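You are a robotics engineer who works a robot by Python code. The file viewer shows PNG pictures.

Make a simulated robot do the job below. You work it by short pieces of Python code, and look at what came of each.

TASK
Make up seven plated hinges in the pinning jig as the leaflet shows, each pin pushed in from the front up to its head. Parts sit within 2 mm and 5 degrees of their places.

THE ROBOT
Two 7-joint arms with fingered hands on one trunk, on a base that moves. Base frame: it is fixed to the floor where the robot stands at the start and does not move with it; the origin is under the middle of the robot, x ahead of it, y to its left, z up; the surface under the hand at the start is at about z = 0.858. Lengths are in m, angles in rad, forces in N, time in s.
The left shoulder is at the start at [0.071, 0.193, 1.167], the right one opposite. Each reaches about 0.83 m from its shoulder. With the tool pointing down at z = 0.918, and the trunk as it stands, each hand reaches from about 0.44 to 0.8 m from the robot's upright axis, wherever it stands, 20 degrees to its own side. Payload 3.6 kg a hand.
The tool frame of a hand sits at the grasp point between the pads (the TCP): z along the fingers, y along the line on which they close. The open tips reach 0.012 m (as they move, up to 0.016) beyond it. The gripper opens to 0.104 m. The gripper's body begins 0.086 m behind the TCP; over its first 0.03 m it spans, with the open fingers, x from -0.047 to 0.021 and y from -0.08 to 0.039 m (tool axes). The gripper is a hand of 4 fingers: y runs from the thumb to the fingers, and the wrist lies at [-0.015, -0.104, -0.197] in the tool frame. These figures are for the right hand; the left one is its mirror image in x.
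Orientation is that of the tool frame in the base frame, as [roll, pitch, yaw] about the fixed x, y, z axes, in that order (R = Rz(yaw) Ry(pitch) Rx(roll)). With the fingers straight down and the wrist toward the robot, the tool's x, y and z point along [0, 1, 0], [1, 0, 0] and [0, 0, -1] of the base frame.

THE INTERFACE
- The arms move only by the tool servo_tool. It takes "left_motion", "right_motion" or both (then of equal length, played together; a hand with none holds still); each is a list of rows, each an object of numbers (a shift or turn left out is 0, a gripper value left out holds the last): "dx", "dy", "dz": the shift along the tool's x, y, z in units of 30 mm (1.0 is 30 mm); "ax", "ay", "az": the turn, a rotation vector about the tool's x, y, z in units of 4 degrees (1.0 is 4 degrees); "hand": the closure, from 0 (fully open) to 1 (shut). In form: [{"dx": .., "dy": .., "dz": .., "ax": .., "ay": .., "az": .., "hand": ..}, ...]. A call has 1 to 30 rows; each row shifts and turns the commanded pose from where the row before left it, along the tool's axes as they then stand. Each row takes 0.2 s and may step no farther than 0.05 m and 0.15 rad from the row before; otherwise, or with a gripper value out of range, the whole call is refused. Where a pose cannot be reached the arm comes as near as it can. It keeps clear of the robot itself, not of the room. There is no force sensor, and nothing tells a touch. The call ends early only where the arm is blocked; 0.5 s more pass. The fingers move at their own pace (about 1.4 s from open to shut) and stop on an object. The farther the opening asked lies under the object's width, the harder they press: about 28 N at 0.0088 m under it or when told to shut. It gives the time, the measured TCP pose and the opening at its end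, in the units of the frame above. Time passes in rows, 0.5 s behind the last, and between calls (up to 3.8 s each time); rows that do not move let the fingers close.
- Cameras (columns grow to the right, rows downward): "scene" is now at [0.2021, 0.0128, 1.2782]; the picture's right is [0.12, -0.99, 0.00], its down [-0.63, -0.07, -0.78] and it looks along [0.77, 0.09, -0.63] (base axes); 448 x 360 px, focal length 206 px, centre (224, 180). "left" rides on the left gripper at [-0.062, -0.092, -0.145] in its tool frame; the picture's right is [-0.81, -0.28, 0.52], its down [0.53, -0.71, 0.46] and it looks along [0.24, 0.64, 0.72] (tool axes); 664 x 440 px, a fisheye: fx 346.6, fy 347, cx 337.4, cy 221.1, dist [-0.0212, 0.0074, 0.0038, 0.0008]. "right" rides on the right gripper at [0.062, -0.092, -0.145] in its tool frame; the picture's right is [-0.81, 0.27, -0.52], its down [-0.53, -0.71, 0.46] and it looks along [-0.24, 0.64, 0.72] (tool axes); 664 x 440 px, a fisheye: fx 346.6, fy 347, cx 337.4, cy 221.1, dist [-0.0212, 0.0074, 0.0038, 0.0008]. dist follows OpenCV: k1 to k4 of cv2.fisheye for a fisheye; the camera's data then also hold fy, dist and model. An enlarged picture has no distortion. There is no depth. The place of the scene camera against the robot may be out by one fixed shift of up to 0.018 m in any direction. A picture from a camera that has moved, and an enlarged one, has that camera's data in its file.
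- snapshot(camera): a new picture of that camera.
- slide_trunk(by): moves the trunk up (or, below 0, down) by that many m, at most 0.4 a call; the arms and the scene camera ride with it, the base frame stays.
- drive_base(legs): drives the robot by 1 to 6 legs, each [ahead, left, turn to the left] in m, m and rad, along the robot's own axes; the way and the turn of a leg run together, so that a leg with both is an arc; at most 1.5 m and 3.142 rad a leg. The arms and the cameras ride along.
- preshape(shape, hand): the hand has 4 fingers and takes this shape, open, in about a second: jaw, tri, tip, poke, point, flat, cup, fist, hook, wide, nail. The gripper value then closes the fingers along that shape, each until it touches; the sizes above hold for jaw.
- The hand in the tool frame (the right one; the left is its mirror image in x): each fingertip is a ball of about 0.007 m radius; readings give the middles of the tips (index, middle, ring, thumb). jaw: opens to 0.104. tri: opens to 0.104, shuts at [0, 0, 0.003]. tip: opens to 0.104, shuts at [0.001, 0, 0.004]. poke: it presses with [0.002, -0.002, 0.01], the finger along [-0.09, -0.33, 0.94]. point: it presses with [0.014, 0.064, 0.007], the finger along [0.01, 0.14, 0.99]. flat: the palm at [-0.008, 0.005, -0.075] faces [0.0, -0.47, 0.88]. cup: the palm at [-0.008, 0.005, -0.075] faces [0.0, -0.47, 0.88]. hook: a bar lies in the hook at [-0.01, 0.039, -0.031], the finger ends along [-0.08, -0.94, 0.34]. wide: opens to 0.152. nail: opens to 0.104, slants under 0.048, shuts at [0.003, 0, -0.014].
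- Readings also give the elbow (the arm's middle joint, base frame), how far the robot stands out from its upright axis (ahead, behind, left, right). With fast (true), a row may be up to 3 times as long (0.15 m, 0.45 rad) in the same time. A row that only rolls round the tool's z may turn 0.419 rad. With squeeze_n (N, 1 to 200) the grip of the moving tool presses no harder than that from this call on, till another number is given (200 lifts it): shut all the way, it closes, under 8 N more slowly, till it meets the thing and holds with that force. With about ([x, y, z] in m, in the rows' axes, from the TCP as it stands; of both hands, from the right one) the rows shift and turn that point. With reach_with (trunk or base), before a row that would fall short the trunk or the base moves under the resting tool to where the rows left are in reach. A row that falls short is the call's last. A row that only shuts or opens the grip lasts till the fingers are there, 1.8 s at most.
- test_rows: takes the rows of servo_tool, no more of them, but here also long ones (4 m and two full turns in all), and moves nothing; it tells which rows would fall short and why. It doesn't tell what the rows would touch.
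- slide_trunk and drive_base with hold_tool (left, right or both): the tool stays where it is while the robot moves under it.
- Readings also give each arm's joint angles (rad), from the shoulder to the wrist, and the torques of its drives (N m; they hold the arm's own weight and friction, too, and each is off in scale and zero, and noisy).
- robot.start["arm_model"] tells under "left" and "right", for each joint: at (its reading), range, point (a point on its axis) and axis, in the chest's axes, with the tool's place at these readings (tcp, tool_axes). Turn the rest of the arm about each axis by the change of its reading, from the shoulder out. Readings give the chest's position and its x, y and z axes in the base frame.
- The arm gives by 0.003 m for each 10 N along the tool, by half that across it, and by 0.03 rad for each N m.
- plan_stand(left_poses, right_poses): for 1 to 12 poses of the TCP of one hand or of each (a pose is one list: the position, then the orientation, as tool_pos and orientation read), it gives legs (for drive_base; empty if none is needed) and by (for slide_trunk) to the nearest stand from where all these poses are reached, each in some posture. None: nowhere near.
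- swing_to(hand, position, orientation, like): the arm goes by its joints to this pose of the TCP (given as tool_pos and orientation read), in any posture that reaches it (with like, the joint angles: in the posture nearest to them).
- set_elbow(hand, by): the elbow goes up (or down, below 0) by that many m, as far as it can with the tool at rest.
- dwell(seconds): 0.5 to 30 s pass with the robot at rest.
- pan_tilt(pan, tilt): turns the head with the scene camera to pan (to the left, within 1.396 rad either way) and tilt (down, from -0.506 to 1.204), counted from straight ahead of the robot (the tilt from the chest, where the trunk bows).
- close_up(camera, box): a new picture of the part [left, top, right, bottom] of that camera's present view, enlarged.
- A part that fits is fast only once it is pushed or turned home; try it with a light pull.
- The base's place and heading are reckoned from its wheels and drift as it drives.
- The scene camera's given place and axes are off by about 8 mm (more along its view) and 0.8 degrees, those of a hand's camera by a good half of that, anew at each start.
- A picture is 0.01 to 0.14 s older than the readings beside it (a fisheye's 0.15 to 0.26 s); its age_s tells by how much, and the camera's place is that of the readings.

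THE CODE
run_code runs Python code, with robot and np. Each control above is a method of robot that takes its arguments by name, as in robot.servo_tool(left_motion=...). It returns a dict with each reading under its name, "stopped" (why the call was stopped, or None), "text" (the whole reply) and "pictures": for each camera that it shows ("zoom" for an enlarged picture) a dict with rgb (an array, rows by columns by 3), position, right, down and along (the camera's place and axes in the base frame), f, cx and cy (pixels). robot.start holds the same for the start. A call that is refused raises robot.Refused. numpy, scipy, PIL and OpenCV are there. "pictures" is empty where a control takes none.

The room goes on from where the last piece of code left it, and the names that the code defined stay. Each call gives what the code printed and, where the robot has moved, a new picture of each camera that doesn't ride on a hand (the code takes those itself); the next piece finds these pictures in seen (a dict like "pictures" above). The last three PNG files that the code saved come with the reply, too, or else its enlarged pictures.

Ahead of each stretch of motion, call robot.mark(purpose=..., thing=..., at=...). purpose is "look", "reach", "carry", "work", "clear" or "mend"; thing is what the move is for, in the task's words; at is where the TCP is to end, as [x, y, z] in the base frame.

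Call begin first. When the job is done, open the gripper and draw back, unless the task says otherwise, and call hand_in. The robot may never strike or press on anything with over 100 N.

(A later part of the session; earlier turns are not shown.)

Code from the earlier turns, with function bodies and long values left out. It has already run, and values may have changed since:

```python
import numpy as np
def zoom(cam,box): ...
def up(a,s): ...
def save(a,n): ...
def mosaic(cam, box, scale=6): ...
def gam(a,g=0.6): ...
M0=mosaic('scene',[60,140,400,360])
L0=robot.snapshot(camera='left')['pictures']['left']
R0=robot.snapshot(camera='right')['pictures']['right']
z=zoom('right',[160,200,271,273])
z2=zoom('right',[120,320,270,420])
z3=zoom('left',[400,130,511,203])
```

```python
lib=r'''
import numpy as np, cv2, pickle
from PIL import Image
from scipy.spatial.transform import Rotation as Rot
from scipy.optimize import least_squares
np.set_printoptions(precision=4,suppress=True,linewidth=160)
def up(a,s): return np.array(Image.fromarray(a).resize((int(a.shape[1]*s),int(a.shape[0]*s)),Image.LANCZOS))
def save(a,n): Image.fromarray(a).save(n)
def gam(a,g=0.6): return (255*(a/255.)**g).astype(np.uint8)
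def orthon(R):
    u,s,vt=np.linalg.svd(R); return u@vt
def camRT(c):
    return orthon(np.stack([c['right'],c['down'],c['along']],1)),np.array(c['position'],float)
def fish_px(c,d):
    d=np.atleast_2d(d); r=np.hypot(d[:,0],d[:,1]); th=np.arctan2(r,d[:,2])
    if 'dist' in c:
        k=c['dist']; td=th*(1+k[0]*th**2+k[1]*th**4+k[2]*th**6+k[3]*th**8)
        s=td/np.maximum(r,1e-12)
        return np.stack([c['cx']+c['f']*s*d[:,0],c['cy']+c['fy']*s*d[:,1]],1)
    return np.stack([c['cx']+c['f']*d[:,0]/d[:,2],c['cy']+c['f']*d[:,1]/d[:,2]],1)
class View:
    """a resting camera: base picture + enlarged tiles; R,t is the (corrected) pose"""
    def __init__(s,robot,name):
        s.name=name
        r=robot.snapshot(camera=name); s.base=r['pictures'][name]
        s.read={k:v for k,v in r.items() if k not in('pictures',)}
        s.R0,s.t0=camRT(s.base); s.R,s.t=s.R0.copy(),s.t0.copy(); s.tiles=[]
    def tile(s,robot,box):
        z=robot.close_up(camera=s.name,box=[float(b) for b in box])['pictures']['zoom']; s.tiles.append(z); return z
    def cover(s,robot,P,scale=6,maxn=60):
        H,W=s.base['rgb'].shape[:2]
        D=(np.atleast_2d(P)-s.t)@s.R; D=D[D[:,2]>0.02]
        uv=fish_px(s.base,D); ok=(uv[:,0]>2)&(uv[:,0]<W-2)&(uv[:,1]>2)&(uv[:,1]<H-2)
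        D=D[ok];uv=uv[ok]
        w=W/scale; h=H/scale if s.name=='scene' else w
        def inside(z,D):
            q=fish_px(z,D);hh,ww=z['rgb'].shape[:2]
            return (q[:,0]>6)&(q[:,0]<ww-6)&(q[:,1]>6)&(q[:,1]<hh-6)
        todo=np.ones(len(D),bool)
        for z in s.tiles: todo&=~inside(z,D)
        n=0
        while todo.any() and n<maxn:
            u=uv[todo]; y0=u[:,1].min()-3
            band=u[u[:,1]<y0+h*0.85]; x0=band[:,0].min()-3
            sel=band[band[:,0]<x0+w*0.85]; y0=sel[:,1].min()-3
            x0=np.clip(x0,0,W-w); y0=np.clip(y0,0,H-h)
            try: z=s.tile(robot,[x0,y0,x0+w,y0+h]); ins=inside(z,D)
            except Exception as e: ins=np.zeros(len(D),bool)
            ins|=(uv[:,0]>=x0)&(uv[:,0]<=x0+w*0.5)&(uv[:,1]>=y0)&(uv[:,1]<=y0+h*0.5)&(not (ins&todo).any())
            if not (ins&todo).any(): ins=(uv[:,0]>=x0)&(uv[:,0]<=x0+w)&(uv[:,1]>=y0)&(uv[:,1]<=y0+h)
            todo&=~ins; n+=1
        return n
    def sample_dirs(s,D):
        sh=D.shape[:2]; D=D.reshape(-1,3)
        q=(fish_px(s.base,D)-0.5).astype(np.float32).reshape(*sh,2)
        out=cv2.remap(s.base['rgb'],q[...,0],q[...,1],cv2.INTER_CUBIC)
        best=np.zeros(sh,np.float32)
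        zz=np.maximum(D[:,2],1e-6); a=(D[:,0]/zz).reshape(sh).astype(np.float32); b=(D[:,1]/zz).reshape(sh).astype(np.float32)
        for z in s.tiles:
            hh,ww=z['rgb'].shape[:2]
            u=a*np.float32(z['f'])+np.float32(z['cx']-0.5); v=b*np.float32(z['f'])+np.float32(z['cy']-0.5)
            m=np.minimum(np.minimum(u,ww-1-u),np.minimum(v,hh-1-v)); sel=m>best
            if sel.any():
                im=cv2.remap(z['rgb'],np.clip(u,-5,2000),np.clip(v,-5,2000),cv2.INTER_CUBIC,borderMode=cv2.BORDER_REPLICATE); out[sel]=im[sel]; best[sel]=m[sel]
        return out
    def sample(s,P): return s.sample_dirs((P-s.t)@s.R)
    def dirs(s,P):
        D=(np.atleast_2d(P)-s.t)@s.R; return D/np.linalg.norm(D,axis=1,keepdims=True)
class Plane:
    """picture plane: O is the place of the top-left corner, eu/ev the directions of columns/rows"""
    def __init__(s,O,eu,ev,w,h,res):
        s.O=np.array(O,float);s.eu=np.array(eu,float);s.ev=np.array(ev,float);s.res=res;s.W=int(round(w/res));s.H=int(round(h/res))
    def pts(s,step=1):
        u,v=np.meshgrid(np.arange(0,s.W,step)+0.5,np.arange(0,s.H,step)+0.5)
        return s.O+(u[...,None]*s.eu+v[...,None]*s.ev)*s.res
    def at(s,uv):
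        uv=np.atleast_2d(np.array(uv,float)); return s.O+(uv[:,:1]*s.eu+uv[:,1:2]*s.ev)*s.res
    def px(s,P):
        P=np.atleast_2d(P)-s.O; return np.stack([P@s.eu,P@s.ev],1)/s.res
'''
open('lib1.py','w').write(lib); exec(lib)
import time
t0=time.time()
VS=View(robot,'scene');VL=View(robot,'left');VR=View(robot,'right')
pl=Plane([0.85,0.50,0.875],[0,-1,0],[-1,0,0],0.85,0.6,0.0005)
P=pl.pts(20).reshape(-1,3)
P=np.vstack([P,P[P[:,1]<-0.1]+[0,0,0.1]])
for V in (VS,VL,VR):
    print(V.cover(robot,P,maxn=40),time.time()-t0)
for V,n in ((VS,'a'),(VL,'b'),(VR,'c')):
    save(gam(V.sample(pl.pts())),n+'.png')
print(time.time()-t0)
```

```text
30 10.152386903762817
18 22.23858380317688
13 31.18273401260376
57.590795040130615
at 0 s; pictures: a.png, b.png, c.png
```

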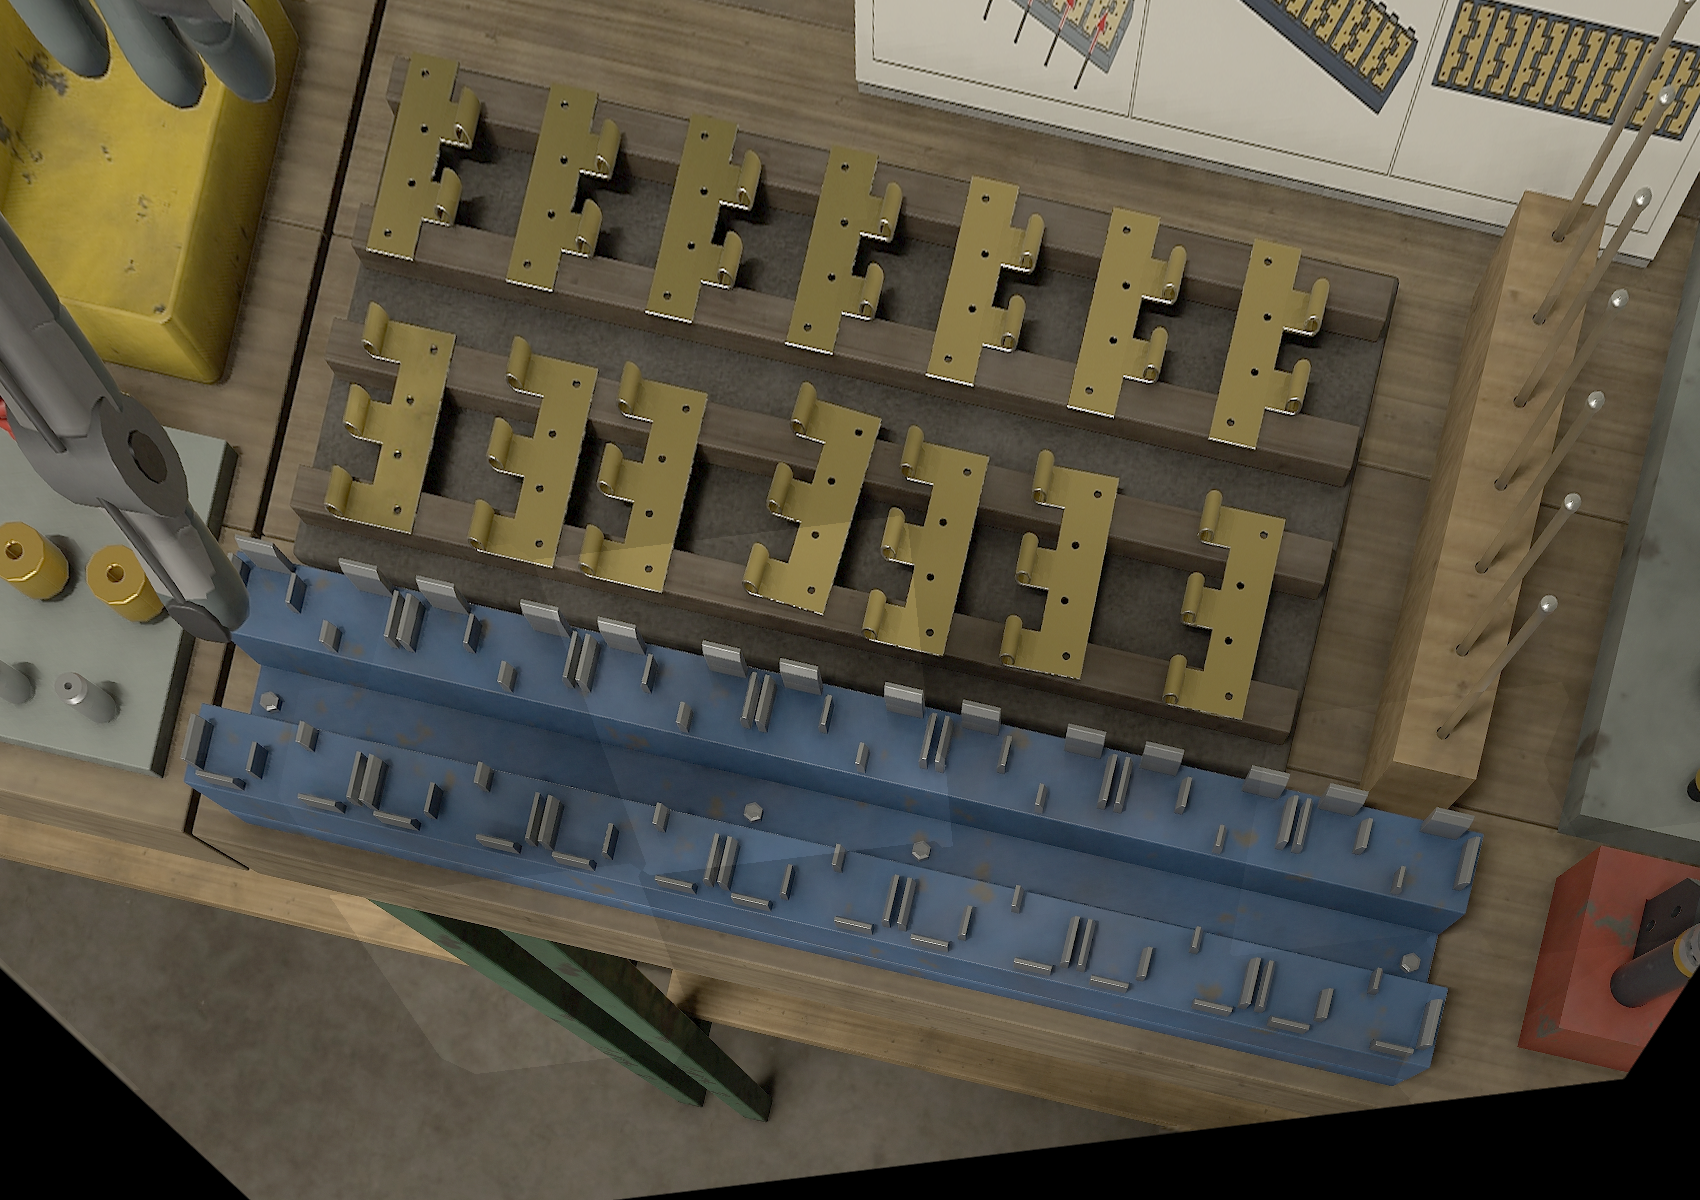

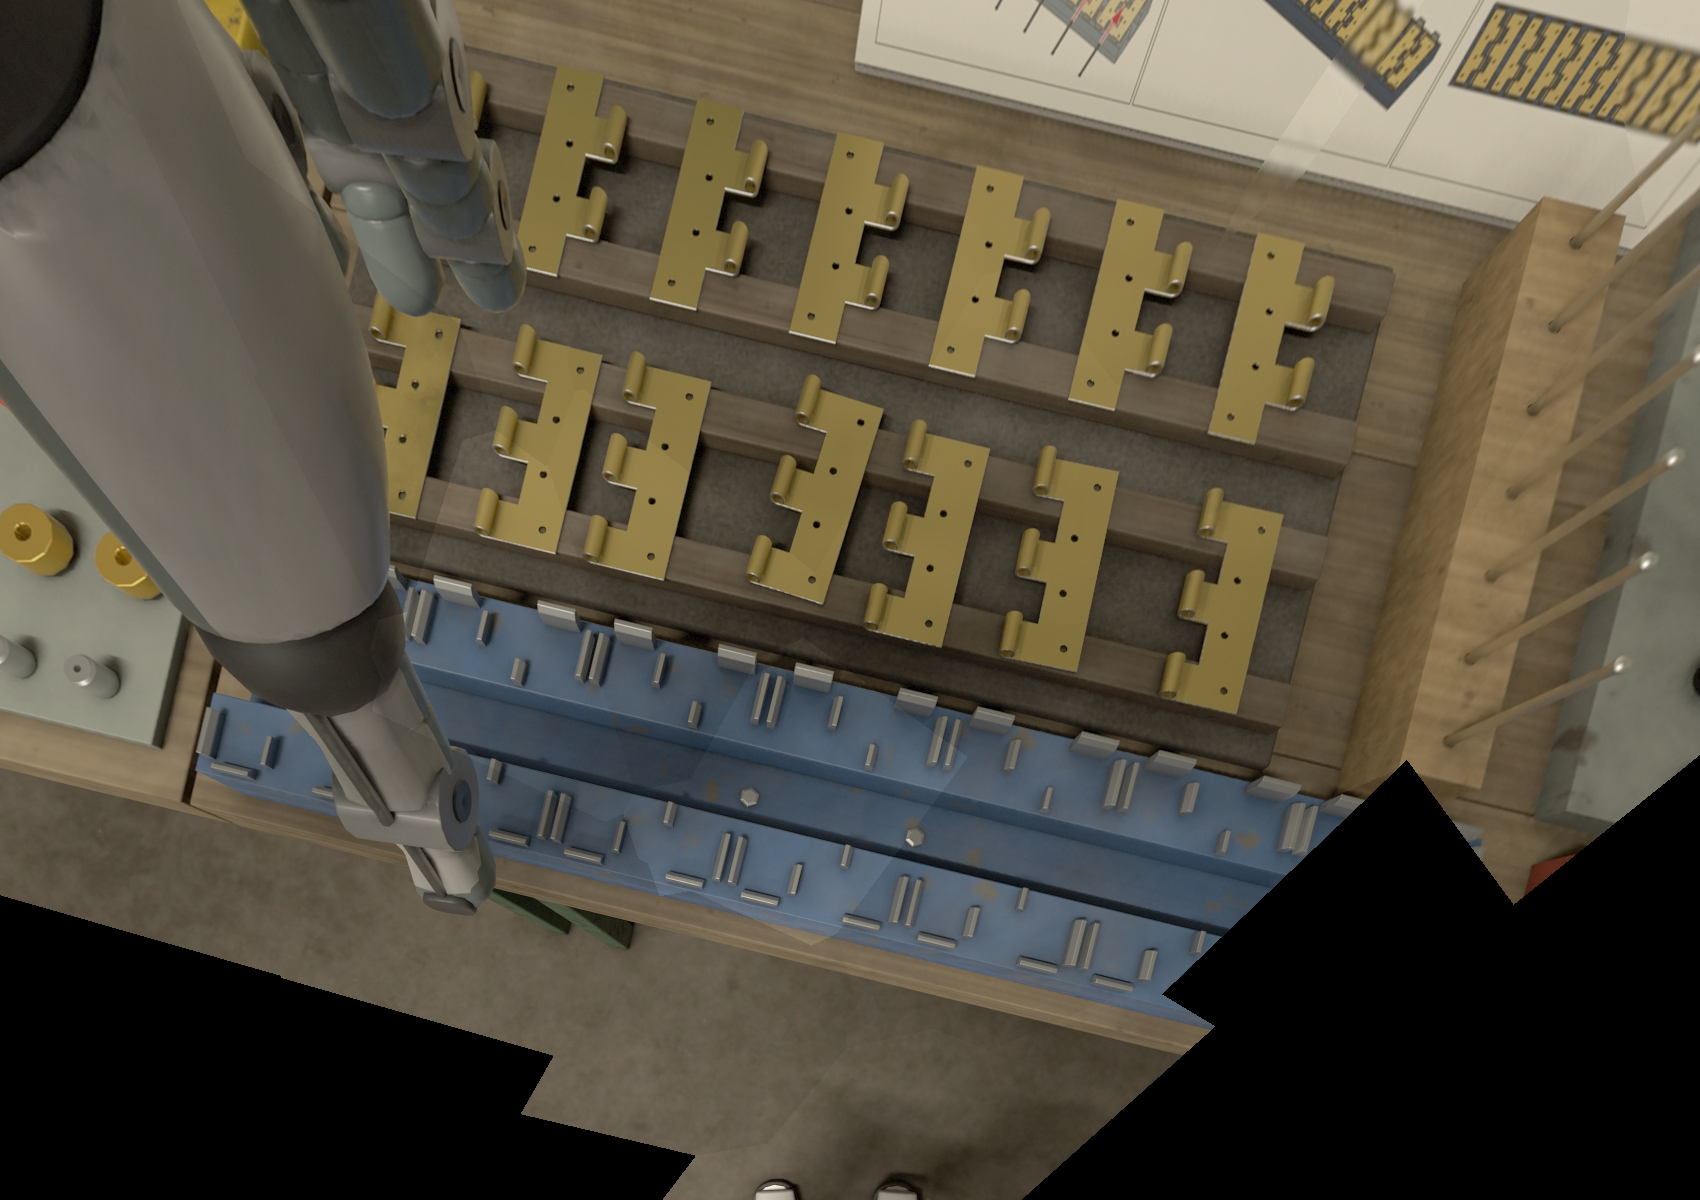

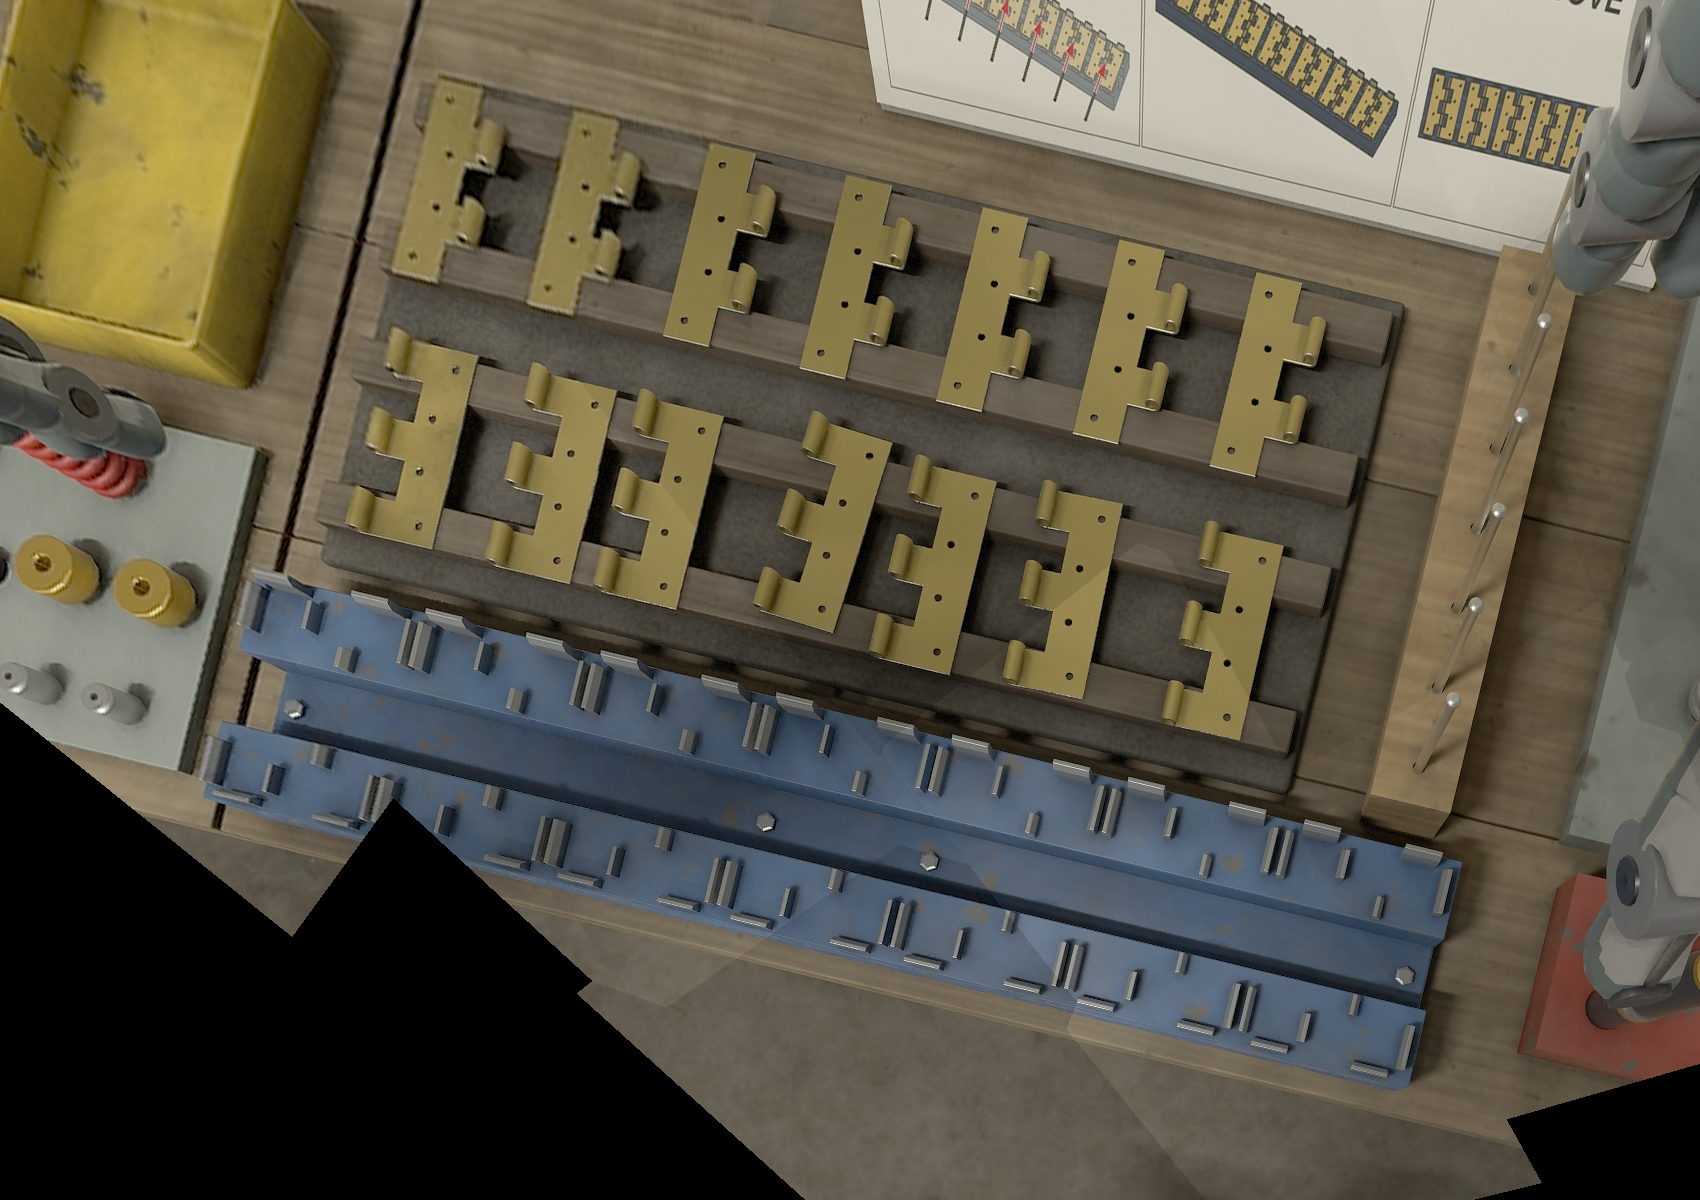

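```python
lib=r'''
from scipy.ndimage import map_coordinates, gaussian_filter
def fit_circle(p):
    A=np.c_[2*p,np.ones(len(p))]; s=np.linalg.lstsq(A,(p**2).sum(1),rcond=None)[0]
    return s[:2],np.sqrt(max(s[2]+s[0]**2+s[1]**2,1e-12))
def hole(V,C,eu=(0,-1,0),ev=(-1,0,0),half=0.0045,res=0.00008,rmax=0.0034,ret=False):
    eu=np.array(eu,float);ev=np.array(ev,float);C=np.array(C,float)
    for it in range(2):
        pl=Plane(C-half*eu-half*ev,eu,ev,2*half,2*half,res); im=V.sample(pl.pts()).astype(np.float32)
        im=gaussian_filter(im,(1,1,0))
        n=pl.W; yy,xx=np.mgrid[:n,:n]; rr=np.hypot(xx+.5-n/2,yy+.5-n/2)*res
        ref=np.median(im[(rr>half*0.75)&(rr<half)],0)
        yl=lambda a:(a[...,0]+a[...,1])/2-a[...,2]
        d=(yl(ref)-yl(im))/yl(ref)
        if it==0:
            w=np.clip(d-0.4,0,None)*(rr<half*0.95)
            if w.sum()<1e-3: return None
            c=np.array([(w*(xx+.5)).sum(),(w*(yy+.5)).sum()])/w.sum(); C=pl.at(c)[0]; continue
        lev=0.45*np.median(d[rr<0.001])
        pts=[]
        rs=np.arange(rmax,0.0005,-res/2)/res
        for a in np.linspace(0,2*np.pi,48,endpoint=False):
            x=n/2+rs*np.cos(a);y=n/2+rs*np.sin(a); pr=map_coordinates(d,[y-.5,x-.5],order=1)
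            k=np.argmax(pr>lev)
            if k>0:
                f=(lev-pr[k-1])/(pr[k]-pr[k-1]); pts.append([x[k-1]+f*(x[k]-x[k-1]),y[k-1]+f*(y[k]-y[k-1])])
        if len(pts)<24: return None
        pts=np.array(pts); c,r=fit_circle(pts)
        for _ in range(2):
            e=np.abs(np.linalg.norm(pts-c,axis=1)-r); c,r=fit_circle(pts[e<=np.percentile(e,80)])
        out=(pl.at(c)[0],r*res,np.median(e)*res)
        return out+(im,) if ret else out
'''
open('lib2.py','w').write(lib); exec(lib)
HS={'B1':[(425,73),(424,128),(411,182),(388,232)],'B2':[(564,104),(564,159),(551,214),(527,264)],'B3':[(705,135),(704,191),(690,245),(667,295)],'B4':[(845,167),(844,222),(831,277),(807,327)],'B5':[(986,198),(985,254),(971,308),(948,358)],'B6':[(1127,230),(1126,285),(1113,340),(1089,390)],'B7':[(1268,261),(1267,317),(1254,372),(1231,422)],
'A1':[(434,349),(411,399),(397,454),(397,510)],'A2':[(576,383),(552,433),(539,488),(539,543)],'A3':[(686,408),(662,458),(649,513),(648,569)],'A4':[(859,433),(831,481),(815,535),(811,590)],'A5':[(967,471),(943,522),(930,577),(930,633)],'A6':[(1098,494),(1075,545),(1064,600),(1066,656)],'A7':[(1264,534),(1241,585),(1228,641),(1228,696)]}
HL={'B2':[(571,87),(569,143),(556,198),(532,249)],'B3':[(710,121),(709,177),(695,232),(671,282)],'B4':[(850,154),(849,210),(835,266),(811,316)],'B5':[(990,188),(988,244),(975,299),(950,349)],'B6':[(1131,222),(1129,278),(1115,333),(1091,383)],'B7':[(1271,256),(1269,311),(1255,366),(1231,417)],'A1':[(439,333),(415,384),(402,440),(402,495)],'A2':[(580,370),(556,419),(543,474),(542,529)],'A3':[(689,396),(665,446),(651,501),(651,556)],'A4':[(860,422),(832,470),(816,524),(812,579)],'A5':[(968,463),(943,513),(930,568),(929,623)],'A6':[(1097,487),(1074,538),(1062,593),(1063,648)],'A7':[(1261,529),(1237,580),(1224,635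),(1223,690)]}
HR={'B3':[(722,164),(720,218),(707,271),(684,320)],'B4':[(859,197),(857,251),(844,304),(821,353)],'B5':[(995,229),(994,283),(981,336),(957,385)],'B6':[(1132,261),(1130,316),(1117,369),(1094,418)],'B7':[(1269,294),(1267,348),(1254,402),(1231,450)],'A1':[(456,370),(432,418),(419,471),(418,526)],'A2':[(595,405),(570,453),(557,506),(557,560)],'A3':[(701,430),(677,479),(664,532),(663,586)],'A4':[(869,456),(842,502),(826,555),(822,609)],'A5':[(975,495),(950,544),(937,597),(937,651)],'A6':[(1102,519),(1079,568),(1068,621),(1069,676)],'A7':[(1263,560),(1239,609),(1227,663),(1227,717)]}
obs0=[]
for vi,(V,Hh) in enumerate(((VS,HS),(VL,HL),(VR,HR))):
    rs=[]
    for k,l in Hh.items():
        for j,uv in enumerate(l):
            h=hole(V,pl.at(uv)[0])
            if h is None: print('miss',vi,k,j);continue
            obs0.append((vi,k,j,V.dirs(h[0])[0])); rs.append(h[1:])
    print(vi,np.mean(rs,0)*1000,np.std(rs,0)*1000)
names=list(HS)
views=[VS,VL,VR]
def unpack(x):
    cams=[(V.R0@Rot.from_rotvec(x[6*i:6*i+3]).as_matrix(),V.t0+x[6*i+3:6*i+6]) for i,V in enumerate(views)]
    z=x[18]; a,b,c=x[19:22]
    lp=x[22:].reshape(-1,3)
    return cams,z,(a,b,c),lp
def holesXY(k,abc):
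    a,b,c=abc; s=-1 if k[0]=='A' else 1
    return np.array([[a,s*c/2],[b,-s*c/2],[-b,-s*c/2],[-a,s*c/2]])
def resid(x):
    cams,z,abc,lp=unpack(x); out=[]
    for vi,k,j,d in obs0:
        px,py,th=lp[names.index(k)]; h=holesXY(k,abc)[j]
        P=np.array([px+np.cos(th)*h[0]-np.sin(th)*h[1],py+np.sin(th)*h[0]+np.cos(th)*h[1],z])
        R,t=cams[vi]; q=R.T@(P-t); q/=np.linalg.norm(q); out+=list((q-d)/0.0003)
    for i in range(3):
        sr,st=((0.008,0.009) if i==0 else (0.005,0.003))
        out+=list(x[6*i:6*i+3]/sr)+list(x[6*i+3:6*i+6]/st)
    return np.array(out)
x0=np.r_[np.zeros(18),0.875,0.04,0.014,0.005,np.concatenate([np.r_[pl.at(HS[k]).mean(0)[:2],-0.22] for k in names])]
s=least_squares(resid,x0,loss='soft_l1',x_scale=0.001)
cams,zleaf,abc,lp=unpack(s.x)
print(s.x[:18].reshape(3,6),zleaf,abc);print(np.c_[lp[:,:2],np.degrees(lp[:,2])]);print(np.std(s.fun[:-18]),s.fun[-18:])
cov=np.linalg.inv(s.jac.T@s.jac);print(np.sqrt(np.diag(cov))[18:25])
```

```text
0 [1.9717 0.0628] [0.0682 0.0231]
1 [1.8635 0.0298] [0.1055 0.035 ]
2 [1.9213 0.0299] [0.0635 0.0332]
[[ 0.004   0.0025  0.009  -0.0003  0.0021 -0.0093]
 [-0.0109 -0.0003  0.0034 -0.0027 -0.0006 -0.0015]
 [ 0.004  -0.0005  0.002   0.0027  0.0004  0.0028]] 0.8680665816887344 (np.float64(0.04113433349672596), np.float64(0.014037462754897213), np.float64(0.006016224863895594))
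[[  0.7774   0.2947 -13.6036]
 [  0.7607   0.2247 -13.4483]
 [  0.7437   0.1545 -13.5077]
 [  0.7269   0.0843 -13.5418]
 [  0.7101   0.0142 -13.5266]
 [  0.6932  -0.056  -13.5615]
 [  0.6764  -0.1262 -13.5235]
 [  0.6393   0.2967 -13.2023]
 [  0.6217   0.2254 -13.4426]
 [  0.6083   0.1706 -13.5101]
 [  0.5961   0.0867 -17.131 ]
 [  0.5746   0.0303 -13.5244]
 [  0.5623  -0.0361 -11.4729]
 [  0.5411  -0.1177 -12.6831]]
0.2056422677786392 [ 0.4956  0.3074  1.1226 -0.0294  0.2309 -1.033  -2.1809 -0.0501  0.676  -0.8849 -0.2051 -0.4964  0.8075 -0.1039  0.3902  0.9086  0.1269  0.9381]
[0.0076 0.0007 0.0002 0.0001 0.0092 0.0059 0.0061]
at 0 s; pictures: none, as the robot has not moved
```

```python
for V,(R,t) in zip(views,cams): V.R,V.t=R,t
th=np.radians(-13.53); EU=np.array([np.cos(th),np.sin(th),0]);EV=np.array([-np.sin(th),np.cos(th),0]);EZ=np.array([0,0,1.])
def bplane(u0,u1,v0,v1,z,res): return Plane(u1*EU+v1*EV+z*EZ,-EV,-EU,v1-v0,u1-u0,res)
def toB(P): P=np.atleast_2d(P); return np.stack([P@EU,P@EV,P[:,2]],1)
print(toB(np.c_[lp[:,:2],np.zeros(14)]))
def grid(im,plx,step=0.01,lab=True,fr=None):
    im=im.copy(); fr=fr or toB
    a=fr(plx.at([0,0]))[0]; b=fr(plx.at([plx.W,0]))[0]; c=fr(plx.at([0,plx.H]))[0]
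    iu=np.argmax(np.abs(b-a)); iv=np.argmax(np.abs(c-a))
    for v in np.arange(np.ceil(min(a[iu],b[iu])/step),np.floor(max(a[iu],b[iu])/step)+1)*step:
        x=int((v-a[iu])/(b[iu]-a[iu])*plx.W); cv2.line(im,(x,0),(x,12),(255,255,255),1); cv2.putText(im,'%d'%round(v*1000),(x-12,24),0,0.4,(255,255,255),1)
    for v in np.arange(np.ceil(min(a[iv],c[iv])/step),np.floor(max(a[iv],c[iv])/step)+1)*step:
        y=int((v-a[iv])/(c[iv]-a[iv])*plx.H); cv2.line(im,(0,y),(12,y),(255,255,255),1); cv2.putText(im,'%d'%round(v*1000),(14,y+4),0,0.4,(255,255,255),1)
    return im
p1=bplane(0.49,0.75,-0.02,0.08,zleaf,0.0002)
save(np.hstack([grid(gam(V.sample(p1.pts())),p1) for V in views]),'a.png')
p2=bplane(0.33,0.50,-0.02,0.09,zleaf+0.01,0.0002)
save(np.hstack([grid(gam(V.sample(p2.pts())),p2) for V in views]),'b.png')
print(toB([V.t for V in views]))
```

```text
[[0.6869 0.4684 0.    ]
 [0.687  0.3965 0.    ]
 [0.6869 0.3242 0.    ]
 [0.687  0.2521 0.    ]
 [0.687  0.1799 0.    ]
 [0.6871 0.1077 0.    ]
 [0.6871 0.0356 0.    ]
 [0.5522 0.438  0.    ]
 [0.5517 0.3646 0.    ]
 [0.5516 0.3081 0.    ]
 [0.5593 0.2238 0.    ]
 [0.5516 0.1639 0.    ]
 [0.5551 0.0964 0.    ]
 [0.5536 0.0122 0.    ]]
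[[ 0.1928  0.0617  1.2689]
 [ 0.284   0.1917  1.2415]
 [ 0.3106 -0.0443  1.3331]]
at 0 s; pictures: a.png, b.png
```

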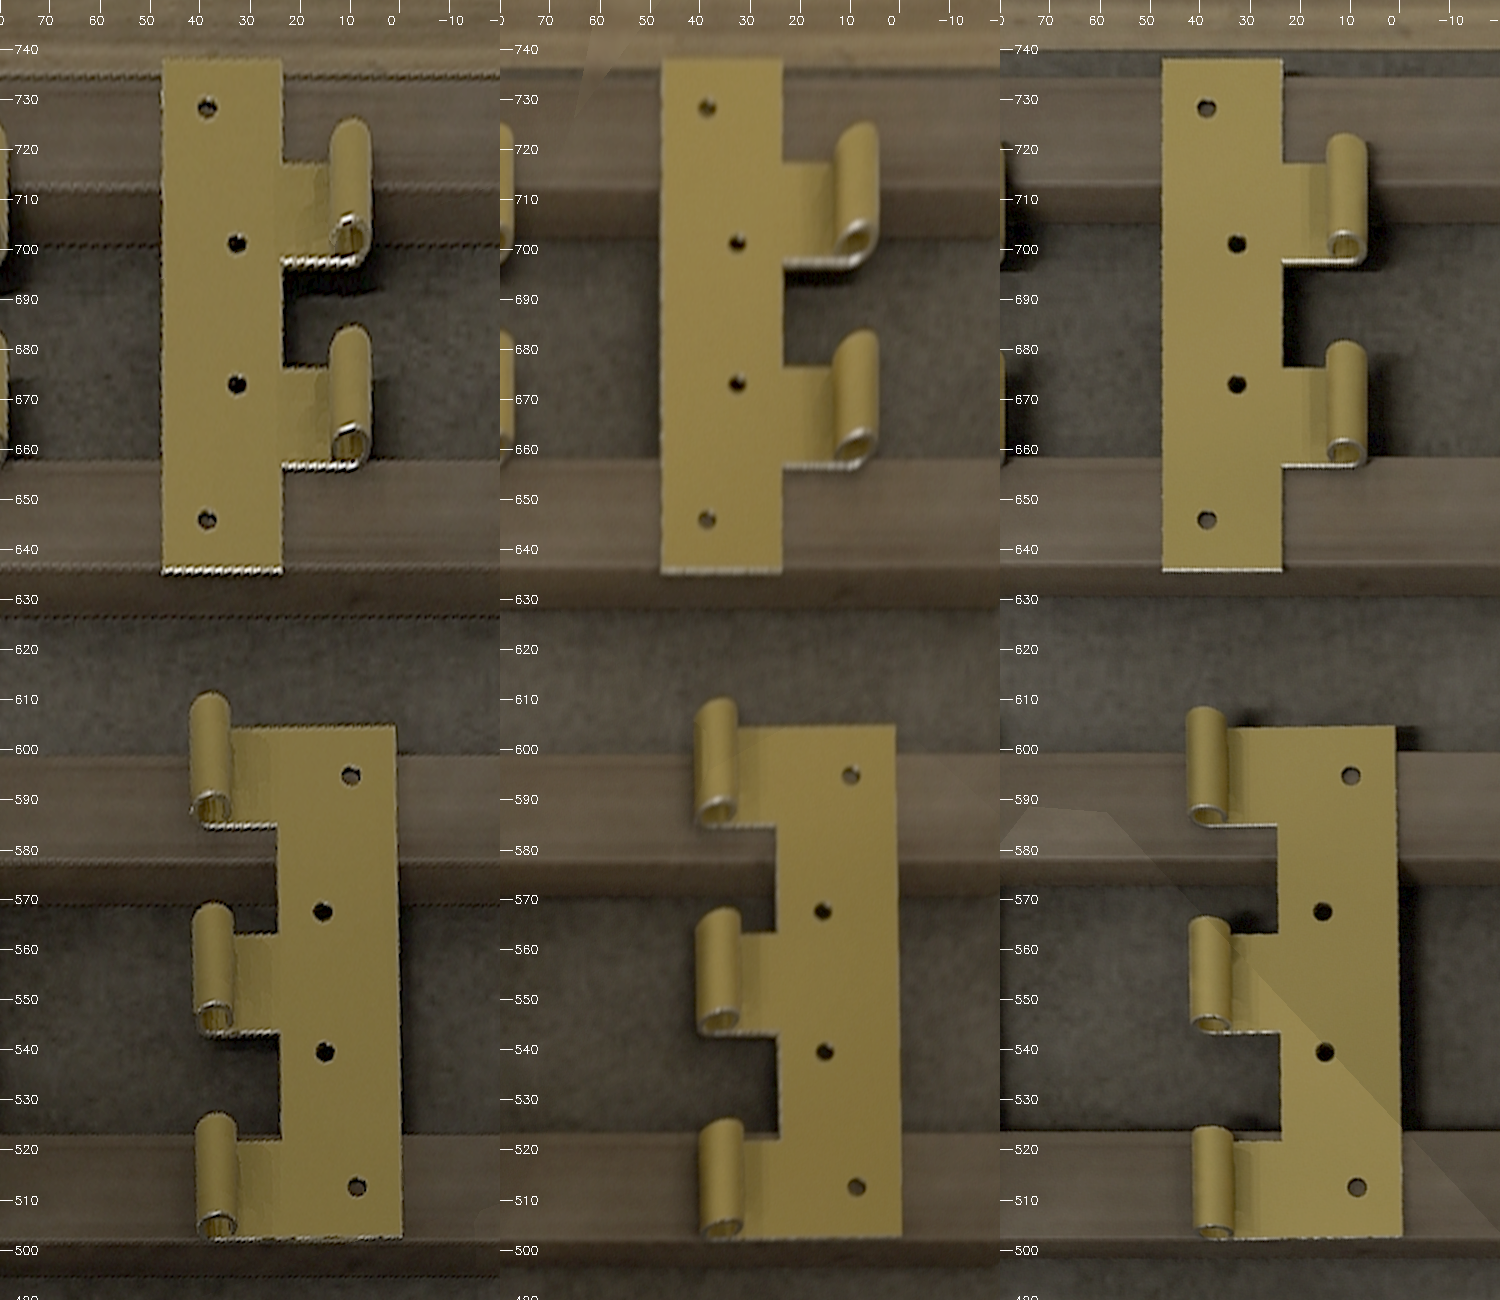

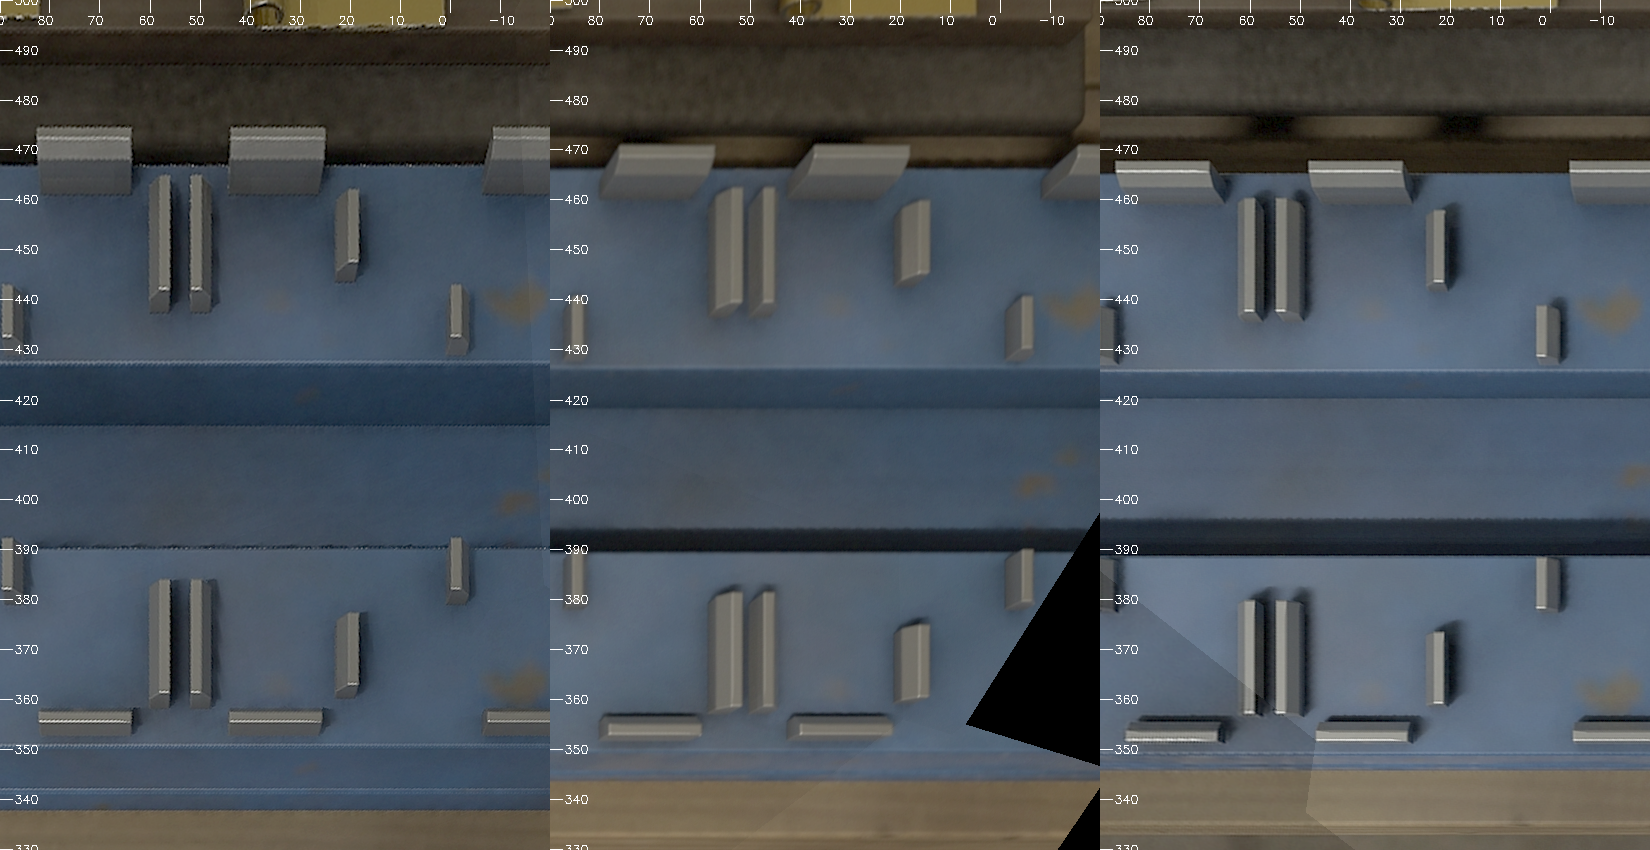

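```python
zj=zleaf+0.016
p2=bplane(0.34,0.475,-0.05,0.07,zj,0.00015)
save(np.hstack([grid(gam(V.sample(p2.pts())),p2) for V in (VS,VR)]),'b.png')
def vplane(u,v0,v1,z0,z1,res): return Plane(u*EU+v1*EV+z1*EZ,-EV,-EZ,v1-v0,z1-z0,res)
ims=[]
for u in (0.3555,0.434,0.440):
    p3=vplane(u,0.01,0.09,zj-0.006,zj+0.018,0.00005); ims.append(grid(gam(VS.sample(p3.pts())),p3,0.002))
save(np.vstack(ims),'a.png')
p3=vplane(0.6565,0.0,0.05,zleaf-0.003,zleaf+0.012,0.00004)
p4=vplane(0.543,0.02,0.07,zleaf-0.003,zleaf+0.012,0.00004)
save(np.vstack([grid(gam(VS.sample(p3.pts())),p3,0.002),grid(gam(VR.sample(p3.pts())),p3,0.002),grid(gam(VS.sample(p4.pts())),p4,0.002),grid(gam(VR.sample(p4.pts())),p4,0.002)]),'c.png')
```

```text
at 0 s; pictures: b.png, a.png, c.png
```

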